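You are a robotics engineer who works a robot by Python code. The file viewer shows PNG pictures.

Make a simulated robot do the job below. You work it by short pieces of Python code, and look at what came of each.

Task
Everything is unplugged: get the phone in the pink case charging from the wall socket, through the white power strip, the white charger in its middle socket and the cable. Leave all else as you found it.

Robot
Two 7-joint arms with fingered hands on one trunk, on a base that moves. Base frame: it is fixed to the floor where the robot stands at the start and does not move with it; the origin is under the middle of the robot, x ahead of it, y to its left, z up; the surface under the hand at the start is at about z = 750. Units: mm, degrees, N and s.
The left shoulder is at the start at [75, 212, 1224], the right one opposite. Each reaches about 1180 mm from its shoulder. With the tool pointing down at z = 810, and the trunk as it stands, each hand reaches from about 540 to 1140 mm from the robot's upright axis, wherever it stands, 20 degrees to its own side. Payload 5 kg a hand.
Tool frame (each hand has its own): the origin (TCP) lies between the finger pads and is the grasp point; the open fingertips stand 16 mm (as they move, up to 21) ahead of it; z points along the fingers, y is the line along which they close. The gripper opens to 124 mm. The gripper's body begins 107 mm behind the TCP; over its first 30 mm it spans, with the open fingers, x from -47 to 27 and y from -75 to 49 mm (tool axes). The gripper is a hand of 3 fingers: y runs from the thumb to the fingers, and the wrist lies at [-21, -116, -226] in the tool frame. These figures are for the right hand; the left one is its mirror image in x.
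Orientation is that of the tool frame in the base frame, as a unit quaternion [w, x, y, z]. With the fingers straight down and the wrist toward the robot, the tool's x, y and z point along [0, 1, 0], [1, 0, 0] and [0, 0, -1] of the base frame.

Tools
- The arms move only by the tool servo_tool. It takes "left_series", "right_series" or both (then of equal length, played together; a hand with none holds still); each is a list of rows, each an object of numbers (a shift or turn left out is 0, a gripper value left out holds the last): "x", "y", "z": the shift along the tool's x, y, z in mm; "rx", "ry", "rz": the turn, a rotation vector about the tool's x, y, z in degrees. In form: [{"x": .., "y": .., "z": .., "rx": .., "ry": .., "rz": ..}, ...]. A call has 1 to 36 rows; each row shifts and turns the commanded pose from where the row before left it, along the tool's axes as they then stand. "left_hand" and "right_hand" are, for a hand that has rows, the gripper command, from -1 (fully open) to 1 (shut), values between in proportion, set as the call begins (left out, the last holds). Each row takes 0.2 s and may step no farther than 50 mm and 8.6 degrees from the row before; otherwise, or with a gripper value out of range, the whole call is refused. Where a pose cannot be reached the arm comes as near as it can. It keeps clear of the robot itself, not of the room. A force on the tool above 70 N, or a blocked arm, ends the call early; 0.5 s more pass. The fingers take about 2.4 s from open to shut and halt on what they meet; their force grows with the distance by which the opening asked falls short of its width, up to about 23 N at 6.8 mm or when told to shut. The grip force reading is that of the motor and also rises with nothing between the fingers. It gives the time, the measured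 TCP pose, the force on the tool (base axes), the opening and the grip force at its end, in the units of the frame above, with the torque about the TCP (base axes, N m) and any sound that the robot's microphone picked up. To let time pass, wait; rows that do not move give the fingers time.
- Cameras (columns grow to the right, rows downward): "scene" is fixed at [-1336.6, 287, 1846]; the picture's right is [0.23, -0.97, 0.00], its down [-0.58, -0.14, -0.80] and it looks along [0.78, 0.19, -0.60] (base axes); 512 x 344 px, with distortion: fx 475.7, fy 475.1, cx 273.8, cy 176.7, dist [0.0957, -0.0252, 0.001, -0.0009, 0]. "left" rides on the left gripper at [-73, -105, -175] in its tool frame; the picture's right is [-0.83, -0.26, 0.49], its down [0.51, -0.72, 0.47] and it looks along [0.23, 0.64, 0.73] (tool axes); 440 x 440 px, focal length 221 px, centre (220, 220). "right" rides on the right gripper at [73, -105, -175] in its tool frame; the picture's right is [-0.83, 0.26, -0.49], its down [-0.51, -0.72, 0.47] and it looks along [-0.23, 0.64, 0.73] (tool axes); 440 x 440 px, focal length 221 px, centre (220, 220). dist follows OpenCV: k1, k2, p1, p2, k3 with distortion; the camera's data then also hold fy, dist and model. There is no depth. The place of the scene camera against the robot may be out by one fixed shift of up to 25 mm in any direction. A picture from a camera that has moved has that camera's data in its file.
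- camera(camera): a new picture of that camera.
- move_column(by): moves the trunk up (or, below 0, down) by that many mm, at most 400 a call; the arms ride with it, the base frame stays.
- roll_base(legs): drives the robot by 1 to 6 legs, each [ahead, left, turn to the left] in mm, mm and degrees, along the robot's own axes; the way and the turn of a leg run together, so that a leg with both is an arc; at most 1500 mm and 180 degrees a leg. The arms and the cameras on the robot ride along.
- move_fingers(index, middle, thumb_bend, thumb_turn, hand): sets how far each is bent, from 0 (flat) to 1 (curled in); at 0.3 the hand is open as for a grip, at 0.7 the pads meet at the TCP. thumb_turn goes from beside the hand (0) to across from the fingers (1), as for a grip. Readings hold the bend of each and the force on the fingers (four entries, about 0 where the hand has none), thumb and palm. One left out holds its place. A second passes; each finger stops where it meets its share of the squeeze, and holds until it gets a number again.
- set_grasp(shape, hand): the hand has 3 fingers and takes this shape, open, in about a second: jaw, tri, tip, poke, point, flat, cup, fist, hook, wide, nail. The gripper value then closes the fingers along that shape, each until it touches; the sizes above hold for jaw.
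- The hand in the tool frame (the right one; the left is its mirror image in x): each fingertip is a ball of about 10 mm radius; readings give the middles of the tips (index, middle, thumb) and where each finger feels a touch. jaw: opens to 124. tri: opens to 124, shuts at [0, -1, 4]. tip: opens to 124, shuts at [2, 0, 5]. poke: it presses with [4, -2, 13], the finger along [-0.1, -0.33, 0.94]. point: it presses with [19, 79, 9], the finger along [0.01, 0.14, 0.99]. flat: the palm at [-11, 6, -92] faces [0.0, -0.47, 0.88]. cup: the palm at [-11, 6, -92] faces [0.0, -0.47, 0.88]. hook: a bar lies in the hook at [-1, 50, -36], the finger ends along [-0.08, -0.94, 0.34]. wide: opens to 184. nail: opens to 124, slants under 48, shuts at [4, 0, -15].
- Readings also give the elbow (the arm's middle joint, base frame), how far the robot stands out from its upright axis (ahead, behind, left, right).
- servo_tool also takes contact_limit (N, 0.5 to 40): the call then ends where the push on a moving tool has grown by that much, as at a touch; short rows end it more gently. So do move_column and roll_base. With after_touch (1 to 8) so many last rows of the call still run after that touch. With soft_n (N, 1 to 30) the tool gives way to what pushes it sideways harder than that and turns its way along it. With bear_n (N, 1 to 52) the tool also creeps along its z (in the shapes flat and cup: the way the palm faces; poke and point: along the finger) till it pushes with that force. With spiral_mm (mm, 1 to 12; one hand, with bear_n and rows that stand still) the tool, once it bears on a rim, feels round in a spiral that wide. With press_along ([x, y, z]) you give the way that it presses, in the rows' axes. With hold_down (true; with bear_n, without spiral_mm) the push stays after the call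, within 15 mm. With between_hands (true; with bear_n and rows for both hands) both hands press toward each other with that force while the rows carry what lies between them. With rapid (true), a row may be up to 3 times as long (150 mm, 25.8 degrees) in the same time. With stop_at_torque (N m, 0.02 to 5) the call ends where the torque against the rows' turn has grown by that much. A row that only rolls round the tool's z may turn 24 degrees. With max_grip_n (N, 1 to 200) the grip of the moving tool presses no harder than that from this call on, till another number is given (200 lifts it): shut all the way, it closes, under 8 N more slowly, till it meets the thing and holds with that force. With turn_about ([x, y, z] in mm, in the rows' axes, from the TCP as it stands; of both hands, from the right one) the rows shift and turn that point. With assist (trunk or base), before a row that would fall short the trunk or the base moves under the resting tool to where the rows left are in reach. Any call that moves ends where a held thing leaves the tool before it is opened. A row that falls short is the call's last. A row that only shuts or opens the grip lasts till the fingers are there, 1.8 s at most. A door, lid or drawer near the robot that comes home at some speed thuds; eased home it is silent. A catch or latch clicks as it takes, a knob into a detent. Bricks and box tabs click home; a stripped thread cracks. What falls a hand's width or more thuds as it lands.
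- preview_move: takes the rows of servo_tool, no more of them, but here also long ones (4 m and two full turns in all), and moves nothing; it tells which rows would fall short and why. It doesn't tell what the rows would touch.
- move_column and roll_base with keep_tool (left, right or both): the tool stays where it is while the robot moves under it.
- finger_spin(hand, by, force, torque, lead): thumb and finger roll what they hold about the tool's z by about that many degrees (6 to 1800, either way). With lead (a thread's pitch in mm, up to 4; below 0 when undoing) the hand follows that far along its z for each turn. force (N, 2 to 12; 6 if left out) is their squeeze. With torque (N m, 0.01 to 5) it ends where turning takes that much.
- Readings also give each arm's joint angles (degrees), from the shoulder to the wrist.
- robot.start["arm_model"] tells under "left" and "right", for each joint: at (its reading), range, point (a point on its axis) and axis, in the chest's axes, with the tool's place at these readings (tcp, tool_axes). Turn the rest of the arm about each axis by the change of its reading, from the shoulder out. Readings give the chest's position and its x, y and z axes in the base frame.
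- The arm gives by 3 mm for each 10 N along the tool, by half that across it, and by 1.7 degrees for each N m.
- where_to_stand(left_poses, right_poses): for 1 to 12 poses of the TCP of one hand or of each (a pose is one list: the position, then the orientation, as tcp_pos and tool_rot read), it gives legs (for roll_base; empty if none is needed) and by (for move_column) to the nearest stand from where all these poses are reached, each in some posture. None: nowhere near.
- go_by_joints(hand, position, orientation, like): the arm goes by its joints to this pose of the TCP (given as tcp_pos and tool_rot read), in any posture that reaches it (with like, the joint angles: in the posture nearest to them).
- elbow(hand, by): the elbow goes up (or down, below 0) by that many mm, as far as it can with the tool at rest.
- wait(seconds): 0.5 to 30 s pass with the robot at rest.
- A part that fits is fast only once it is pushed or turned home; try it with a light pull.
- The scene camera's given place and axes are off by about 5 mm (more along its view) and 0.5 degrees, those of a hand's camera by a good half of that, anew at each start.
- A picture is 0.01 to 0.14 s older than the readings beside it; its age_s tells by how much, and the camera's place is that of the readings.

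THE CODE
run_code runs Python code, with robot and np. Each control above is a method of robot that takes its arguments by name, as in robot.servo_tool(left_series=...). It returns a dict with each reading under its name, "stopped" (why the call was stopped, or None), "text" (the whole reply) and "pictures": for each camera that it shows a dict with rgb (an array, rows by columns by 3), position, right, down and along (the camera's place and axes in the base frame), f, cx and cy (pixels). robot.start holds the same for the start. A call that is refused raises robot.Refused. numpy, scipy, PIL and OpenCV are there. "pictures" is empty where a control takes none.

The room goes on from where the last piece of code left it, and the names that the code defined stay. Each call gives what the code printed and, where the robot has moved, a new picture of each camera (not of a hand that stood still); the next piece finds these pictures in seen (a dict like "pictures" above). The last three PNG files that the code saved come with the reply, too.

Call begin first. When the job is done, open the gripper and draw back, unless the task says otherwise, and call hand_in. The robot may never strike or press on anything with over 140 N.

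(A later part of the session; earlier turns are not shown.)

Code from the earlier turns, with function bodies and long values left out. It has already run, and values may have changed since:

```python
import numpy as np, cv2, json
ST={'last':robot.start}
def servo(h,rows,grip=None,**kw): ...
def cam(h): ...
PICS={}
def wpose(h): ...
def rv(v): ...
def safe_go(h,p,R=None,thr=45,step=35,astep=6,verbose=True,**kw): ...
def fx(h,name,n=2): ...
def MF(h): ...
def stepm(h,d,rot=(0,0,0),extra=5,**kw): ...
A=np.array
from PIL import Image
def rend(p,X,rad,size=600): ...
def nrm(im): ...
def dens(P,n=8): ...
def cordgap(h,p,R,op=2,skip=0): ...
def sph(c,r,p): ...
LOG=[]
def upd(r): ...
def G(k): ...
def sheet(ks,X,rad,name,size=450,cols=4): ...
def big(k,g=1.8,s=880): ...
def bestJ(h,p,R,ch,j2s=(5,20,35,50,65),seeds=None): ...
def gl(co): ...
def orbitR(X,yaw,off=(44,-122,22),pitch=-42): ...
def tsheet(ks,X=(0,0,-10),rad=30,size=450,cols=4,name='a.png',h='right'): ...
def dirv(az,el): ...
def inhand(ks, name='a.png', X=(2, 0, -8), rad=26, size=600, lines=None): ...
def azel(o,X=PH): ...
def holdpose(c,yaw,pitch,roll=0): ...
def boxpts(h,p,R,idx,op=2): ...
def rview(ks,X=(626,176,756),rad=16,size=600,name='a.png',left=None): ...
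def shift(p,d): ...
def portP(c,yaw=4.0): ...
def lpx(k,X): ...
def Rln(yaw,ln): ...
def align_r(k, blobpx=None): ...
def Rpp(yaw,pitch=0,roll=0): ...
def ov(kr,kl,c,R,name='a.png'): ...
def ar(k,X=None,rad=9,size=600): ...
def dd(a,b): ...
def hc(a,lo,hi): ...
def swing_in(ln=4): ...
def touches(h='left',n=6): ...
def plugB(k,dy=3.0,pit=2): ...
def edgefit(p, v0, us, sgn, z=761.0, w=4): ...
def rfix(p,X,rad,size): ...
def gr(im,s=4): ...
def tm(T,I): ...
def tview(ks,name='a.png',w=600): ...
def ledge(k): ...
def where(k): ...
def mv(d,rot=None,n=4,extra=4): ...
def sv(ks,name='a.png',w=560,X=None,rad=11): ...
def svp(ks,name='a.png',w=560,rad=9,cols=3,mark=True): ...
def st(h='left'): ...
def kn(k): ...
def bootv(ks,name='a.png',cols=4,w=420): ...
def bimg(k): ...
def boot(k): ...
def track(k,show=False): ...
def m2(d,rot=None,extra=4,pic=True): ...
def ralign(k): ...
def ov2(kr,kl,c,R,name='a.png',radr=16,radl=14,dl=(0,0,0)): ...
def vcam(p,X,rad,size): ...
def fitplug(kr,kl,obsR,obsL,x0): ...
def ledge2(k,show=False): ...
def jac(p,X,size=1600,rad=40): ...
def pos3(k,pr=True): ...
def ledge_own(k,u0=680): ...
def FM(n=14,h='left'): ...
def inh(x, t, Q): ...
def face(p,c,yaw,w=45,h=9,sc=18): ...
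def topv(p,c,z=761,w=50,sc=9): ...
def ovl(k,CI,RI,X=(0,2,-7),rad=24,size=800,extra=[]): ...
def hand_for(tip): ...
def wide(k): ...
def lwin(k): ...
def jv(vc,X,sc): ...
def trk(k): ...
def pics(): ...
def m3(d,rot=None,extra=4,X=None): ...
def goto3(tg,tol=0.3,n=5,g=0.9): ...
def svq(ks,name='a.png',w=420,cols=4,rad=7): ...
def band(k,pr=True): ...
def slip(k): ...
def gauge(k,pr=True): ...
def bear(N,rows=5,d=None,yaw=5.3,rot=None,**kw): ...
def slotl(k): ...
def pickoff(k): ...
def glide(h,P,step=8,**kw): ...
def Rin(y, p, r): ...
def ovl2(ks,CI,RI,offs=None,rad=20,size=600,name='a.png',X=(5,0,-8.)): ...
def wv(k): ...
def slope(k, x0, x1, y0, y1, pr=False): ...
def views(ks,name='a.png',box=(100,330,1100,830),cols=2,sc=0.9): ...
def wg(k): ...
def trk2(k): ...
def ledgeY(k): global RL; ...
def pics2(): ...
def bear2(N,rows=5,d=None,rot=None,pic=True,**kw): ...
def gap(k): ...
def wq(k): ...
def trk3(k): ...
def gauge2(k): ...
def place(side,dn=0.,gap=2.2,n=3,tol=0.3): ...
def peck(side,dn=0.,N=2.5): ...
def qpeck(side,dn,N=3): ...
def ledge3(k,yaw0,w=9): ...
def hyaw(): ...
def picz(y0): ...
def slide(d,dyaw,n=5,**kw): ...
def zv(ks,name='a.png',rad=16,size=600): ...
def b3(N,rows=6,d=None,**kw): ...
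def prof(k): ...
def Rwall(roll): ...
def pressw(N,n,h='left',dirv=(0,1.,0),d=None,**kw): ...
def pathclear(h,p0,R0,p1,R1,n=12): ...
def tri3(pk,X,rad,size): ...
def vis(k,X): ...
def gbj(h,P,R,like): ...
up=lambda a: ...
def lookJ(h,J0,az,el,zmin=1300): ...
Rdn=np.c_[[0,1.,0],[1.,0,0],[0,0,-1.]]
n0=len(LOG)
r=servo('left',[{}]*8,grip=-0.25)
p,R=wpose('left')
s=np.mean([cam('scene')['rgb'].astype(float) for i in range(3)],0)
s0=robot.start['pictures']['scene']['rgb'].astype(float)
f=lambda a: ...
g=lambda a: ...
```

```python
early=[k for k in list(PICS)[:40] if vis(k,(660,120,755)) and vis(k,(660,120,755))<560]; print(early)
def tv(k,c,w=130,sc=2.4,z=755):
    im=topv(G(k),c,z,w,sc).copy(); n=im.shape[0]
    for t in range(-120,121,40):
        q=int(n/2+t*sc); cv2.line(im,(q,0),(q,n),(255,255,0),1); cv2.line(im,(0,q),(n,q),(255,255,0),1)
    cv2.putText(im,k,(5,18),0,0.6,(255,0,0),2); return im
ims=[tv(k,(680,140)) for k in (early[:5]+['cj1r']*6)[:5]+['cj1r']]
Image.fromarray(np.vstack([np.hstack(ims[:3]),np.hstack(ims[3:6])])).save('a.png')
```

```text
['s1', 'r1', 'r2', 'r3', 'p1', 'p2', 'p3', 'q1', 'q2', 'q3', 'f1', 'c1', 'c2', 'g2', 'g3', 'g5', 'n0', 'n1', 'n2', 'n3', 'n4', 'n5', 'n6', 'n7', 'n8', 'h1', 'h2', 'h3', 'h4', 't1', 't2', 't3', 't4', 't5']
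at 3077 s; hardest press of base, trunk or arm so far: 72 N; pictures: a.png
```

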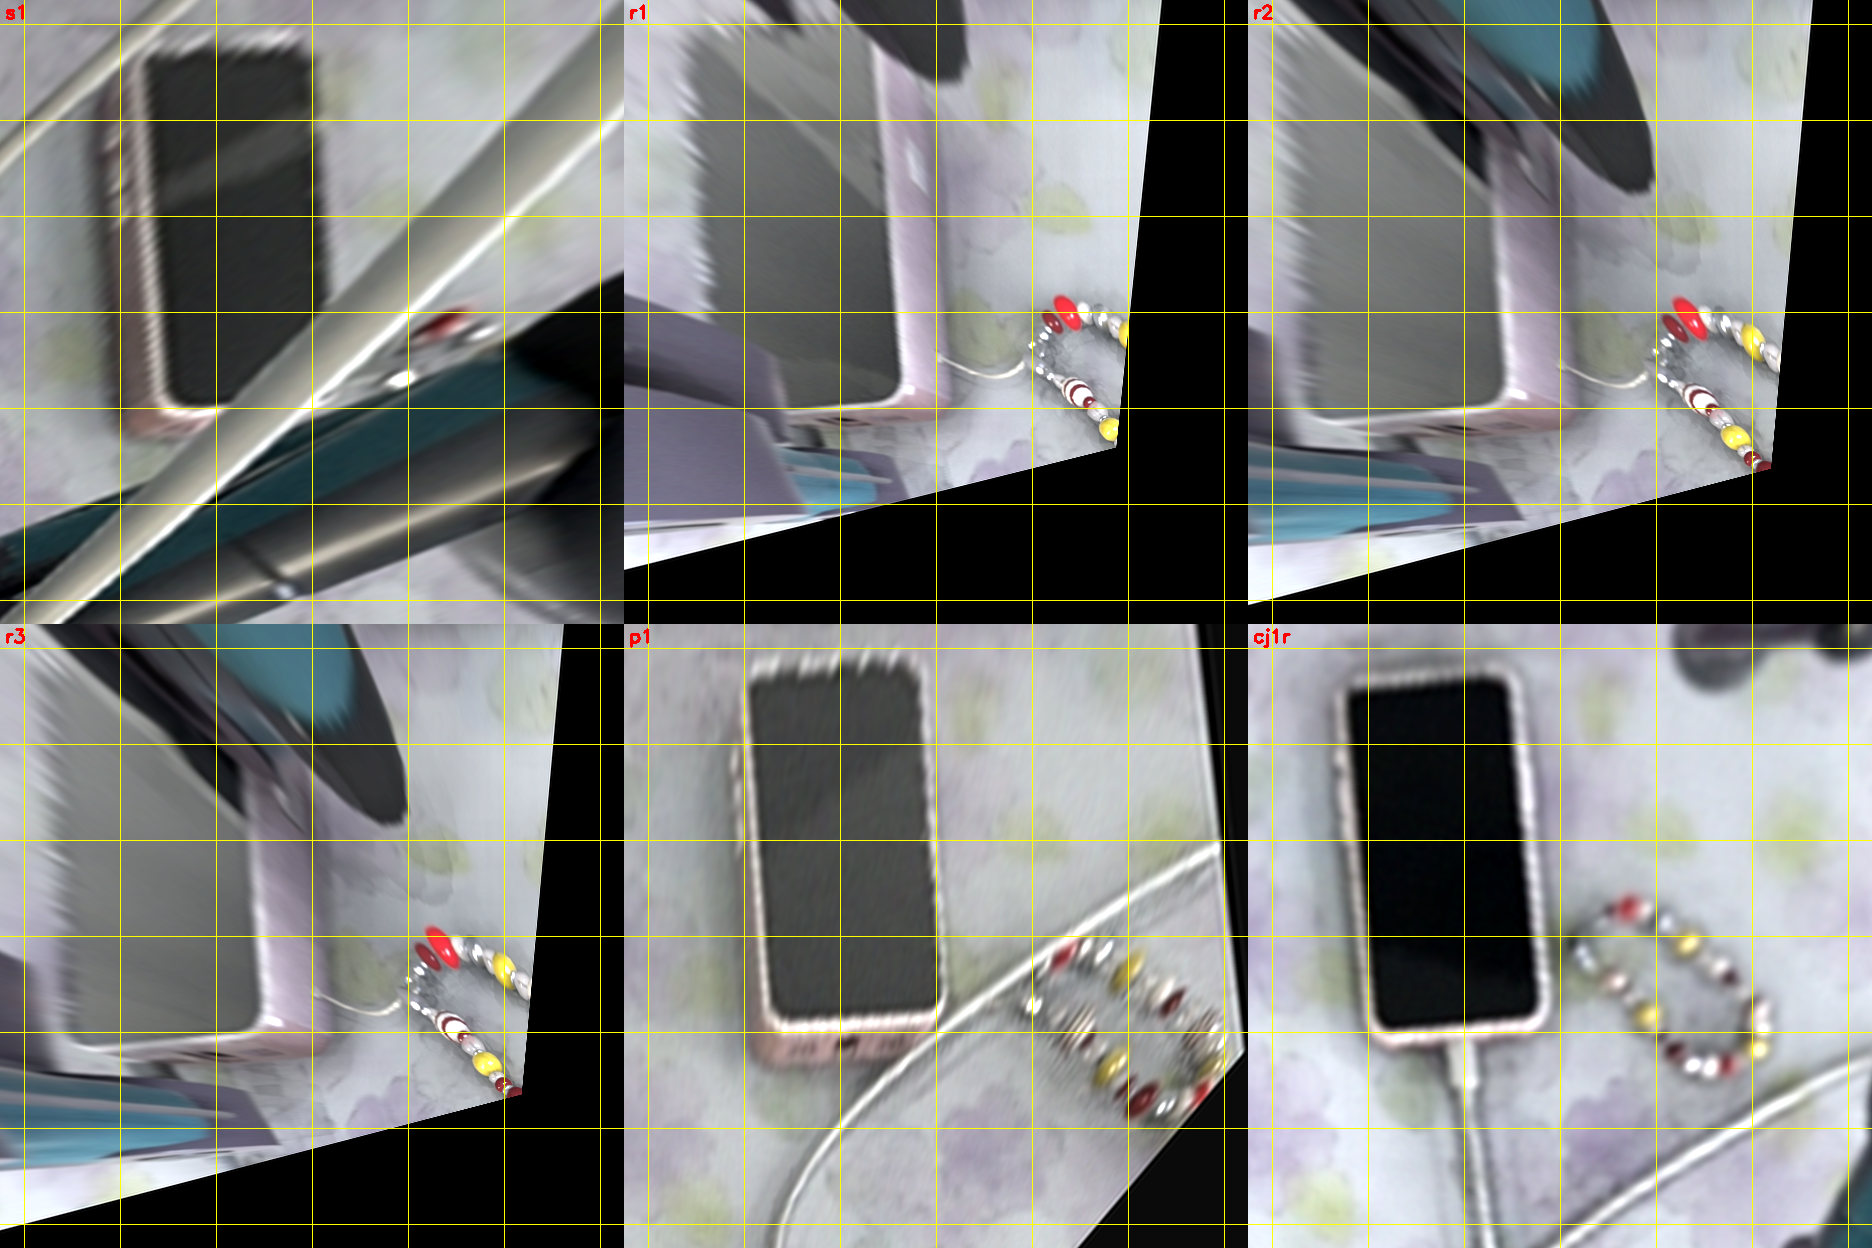

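```python
ims=[tv(k,(650,90),w=100,sc=3,z=754) for k in ['c1','c2','g2','g3','f1','cf1']]
Image.fromarray(np.vstack([np.hstack(ims[:3]),np.hstack(ims[3:6])])).save('a.png')
ims=[tv(k,(570,418),w=140,sc=2.2,z=781) for k in ['p1','c1','c2','k0','ci1r','cj1']]
Image.fromarray(np.vstack([np.hstack(ims[:3]),np.hstack(ims[3:6])])).save('b.png')
```

```text
at 3077 s; hardest press of base, trunk or arm so far: 72 N; pictures: a.png, b.png
```

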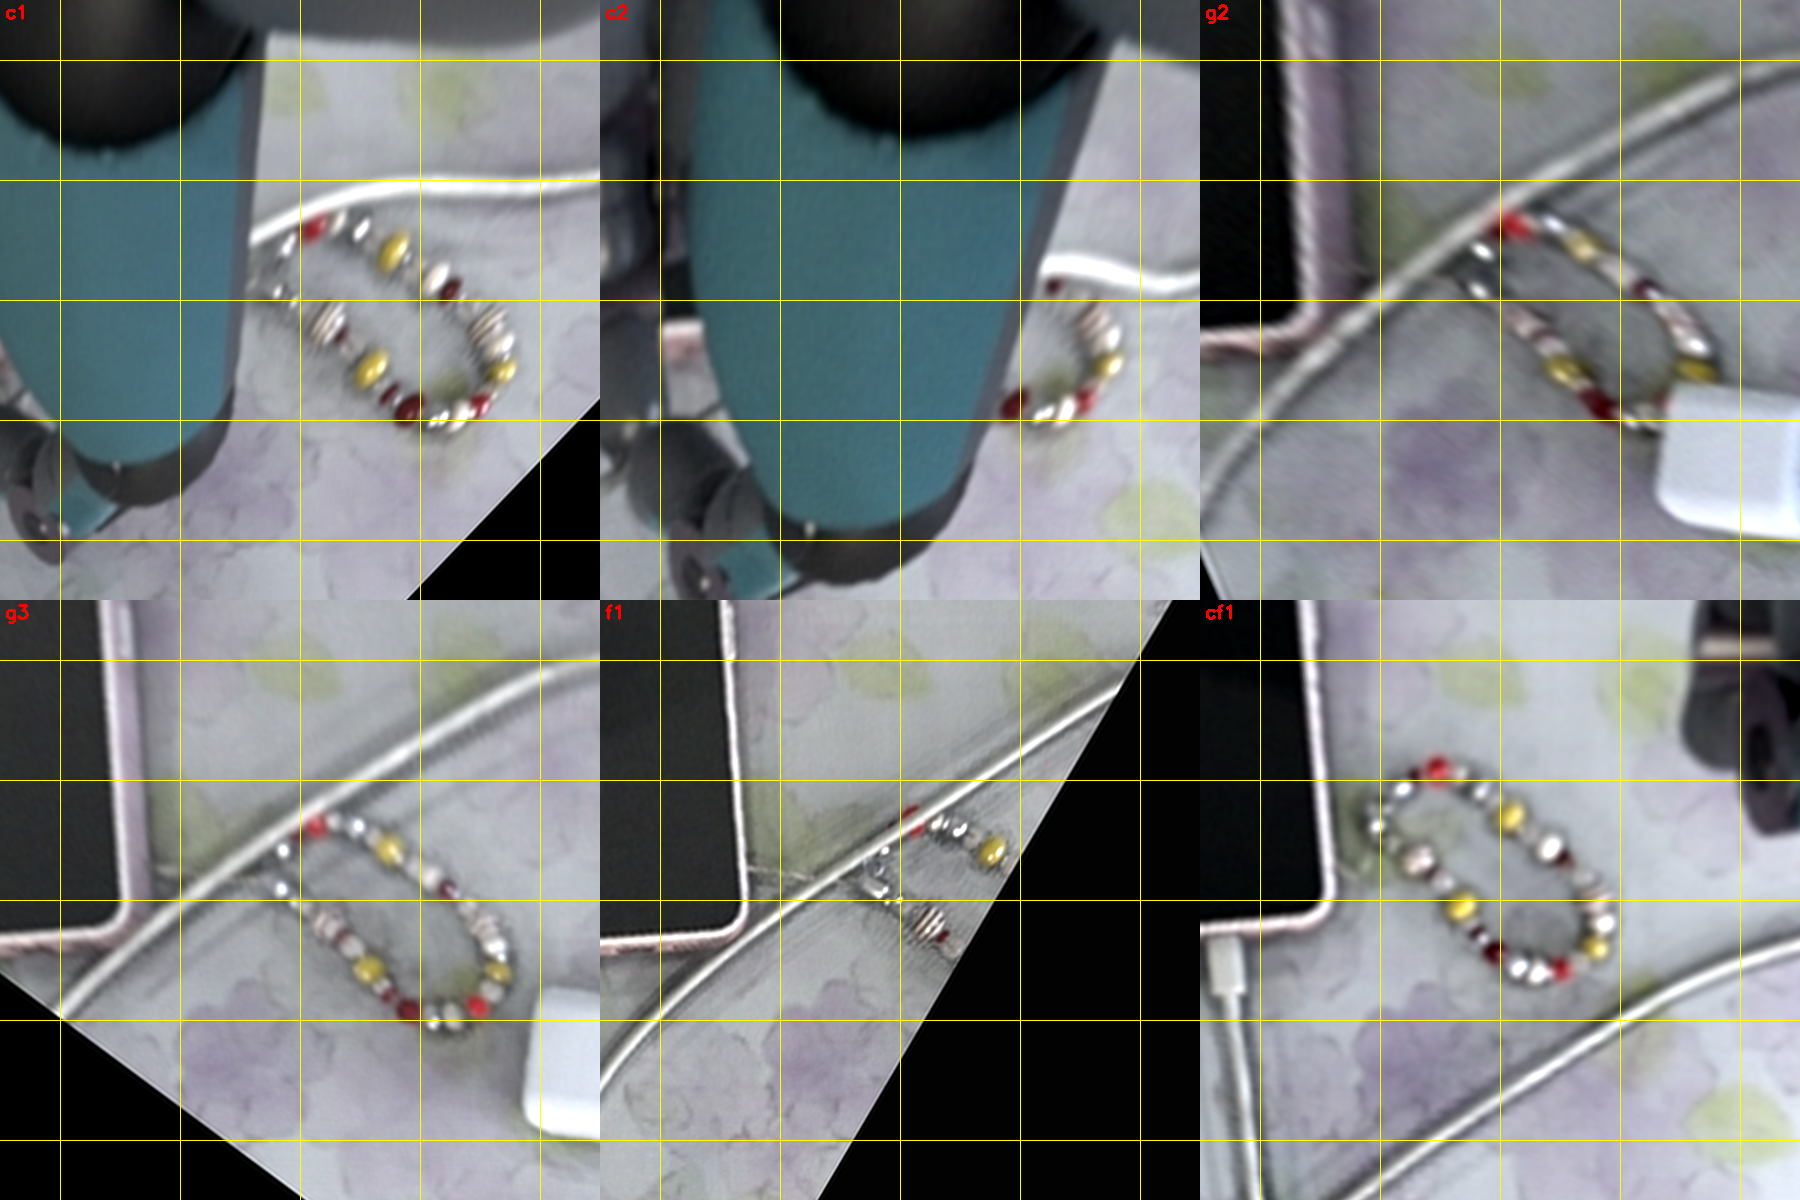

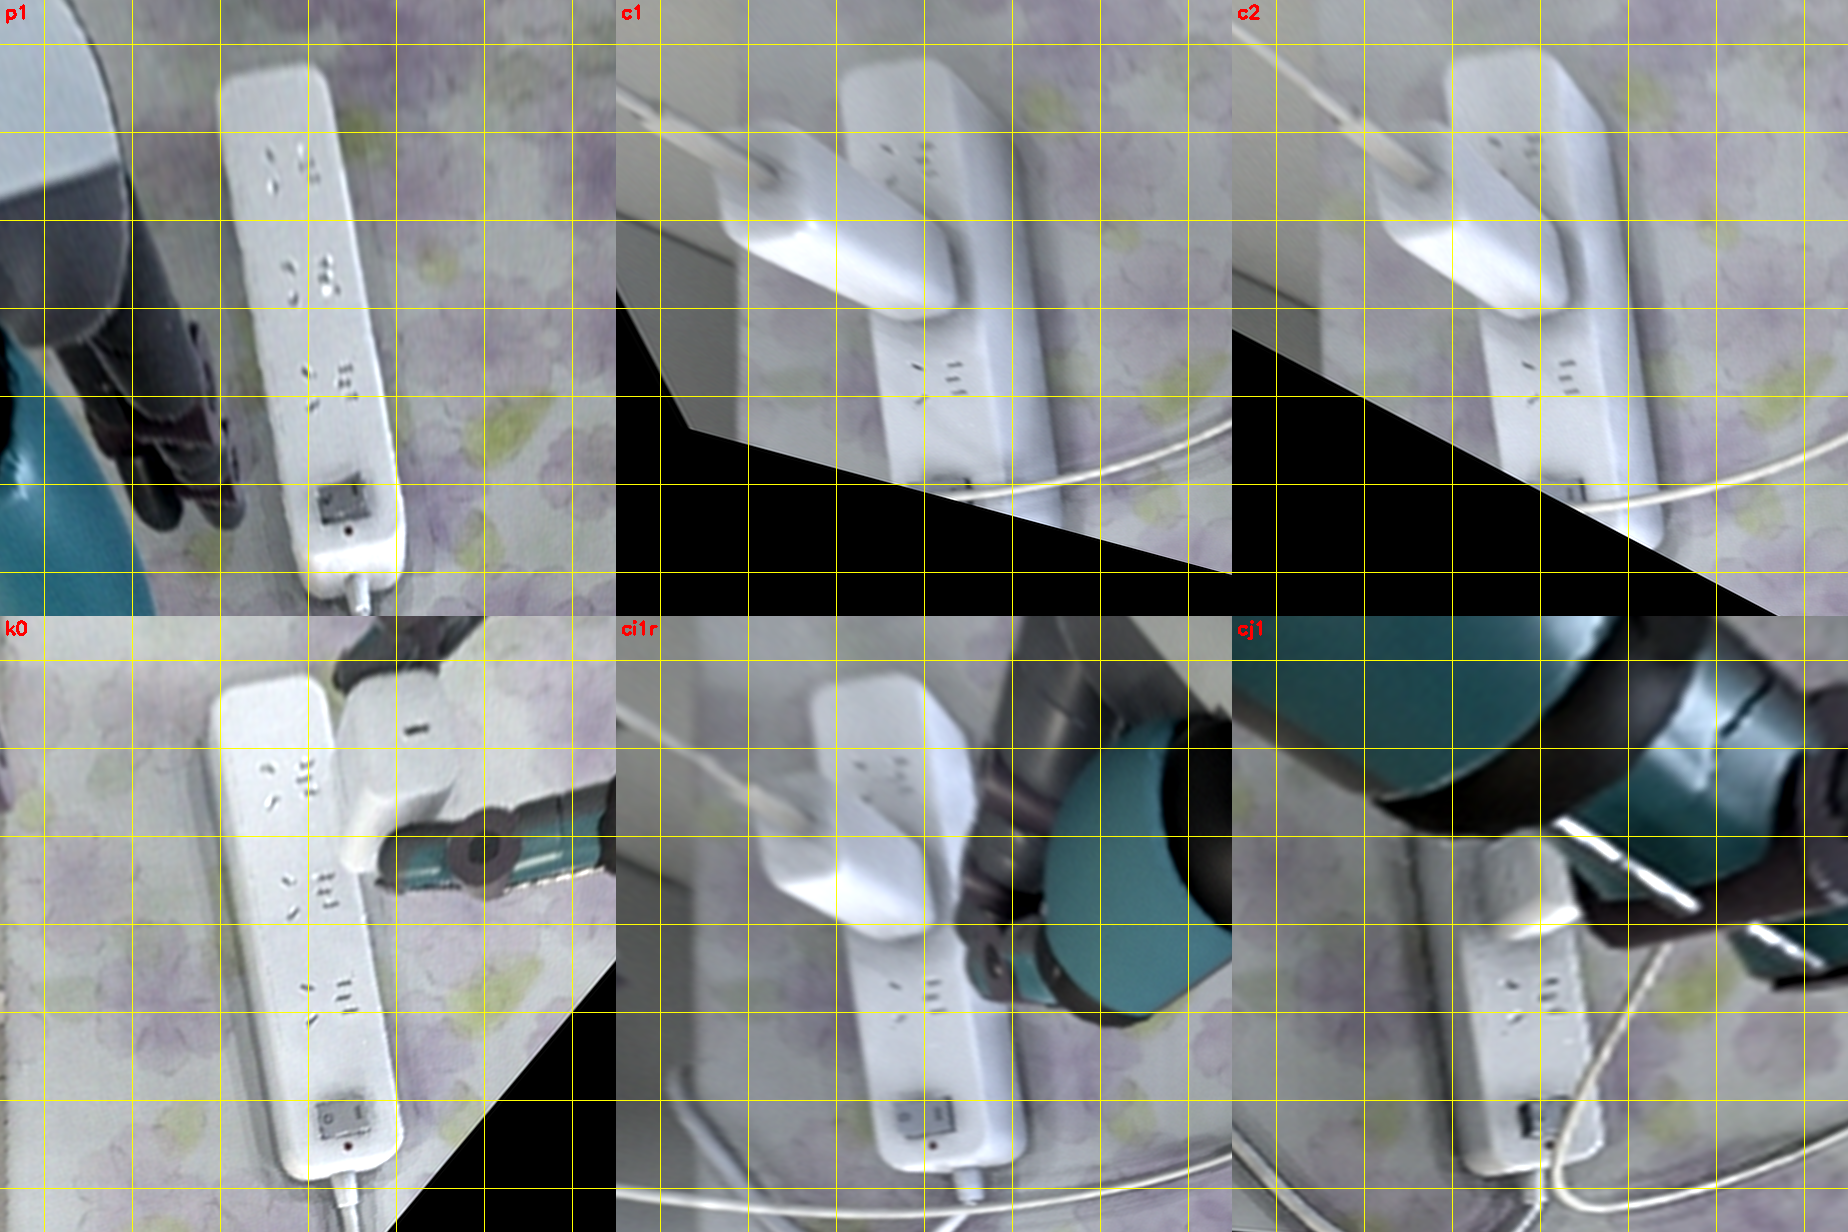

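```python
r=upd(robot.wait(seconds=15)); print(r['left_width'],r['right_width'],MF('left'),MF('right'),LOG)
fx('right','ck1r',5); fx('left','ck1',5)
s=np.mean([cam('scene')['rgb'].astype(float) for i in range(3)],0)
a=nrm(rend(G('ck1r'),(660,183,757),80,600)[0]); b=nrm(rend(G('ck1'),(520,410,785),90,600)[0]); c=cv2.resize(np.clip(s[185:255,120:190]*1.7,0,255).astype(np.uint8),(600,600),interpolation=cv2.INTER_CUBIC)
Image.fromarray(np.hstack([c,b,a])).save('a.png'); print(r['text'][-260:])
```

```text
118.0 116.0 [ 0.05  0.07 -0.01] [ 0.04 -0.01  0.04] [(2462.2, 'snap'), (2787.7, 'pop'), (2811.4, 'snap')]
20.8]
stands out: [712.0, 260.0, 891.0, 379.0]
chest position: [-11.4, -8.3, 1306.2]
chest axes: [[0.8721, 0.3277, -0.3635], [-0.3517, 0.9361, 0.0], [0.3402, 0.1278, 0.9316]]
hardest press of base, trunk or arm so far: 72 N
stops so far: 2, the hardest at 92 N
at 3097 s; hardest press of base, trunk or arm so far: 72 N; pictures: scene, a.png
```

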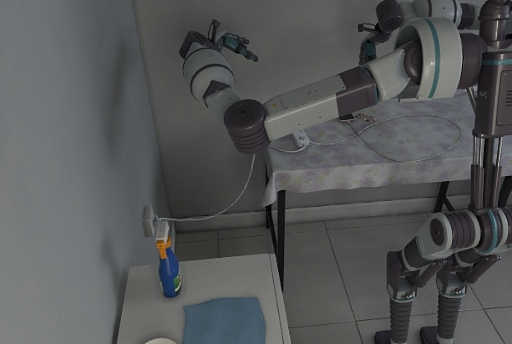

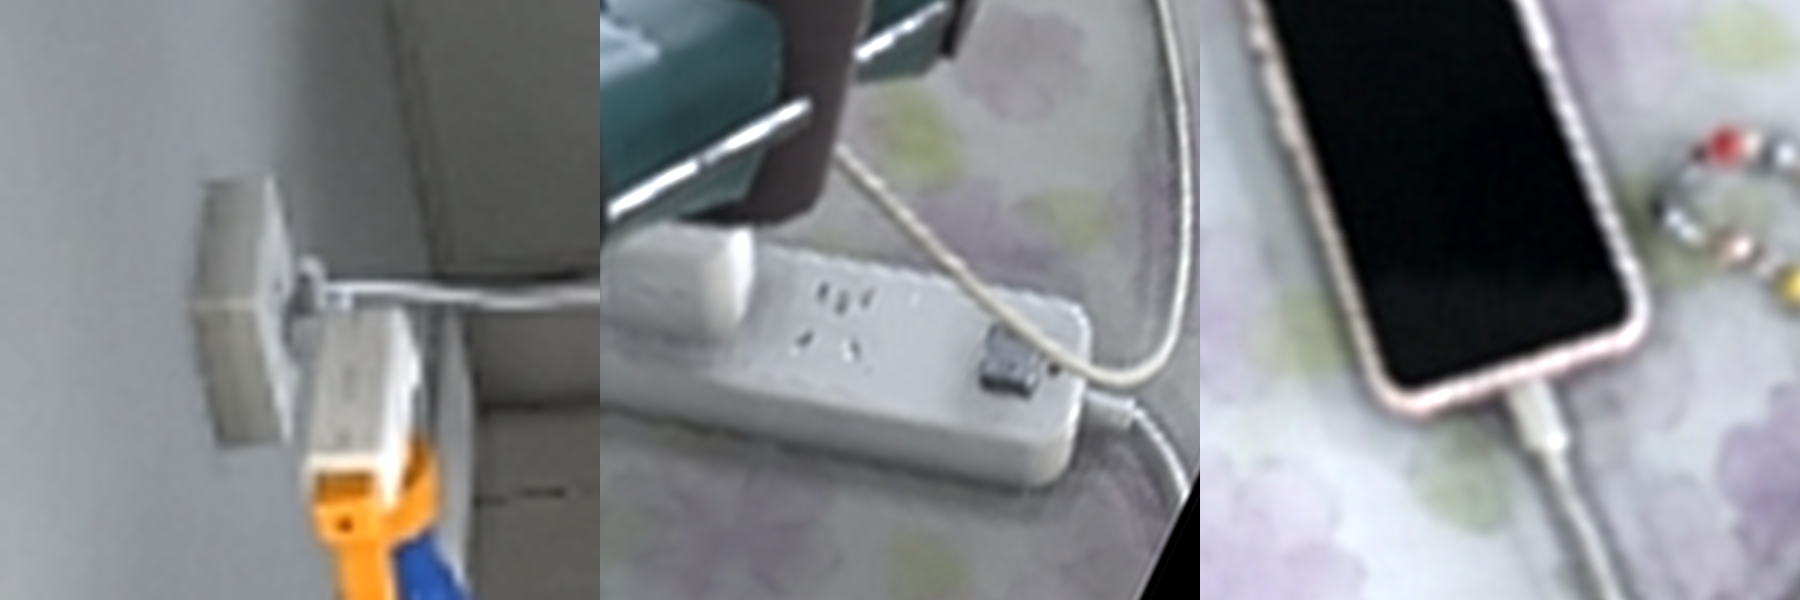

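Request:
hand_in()

```text
Handed in.
```

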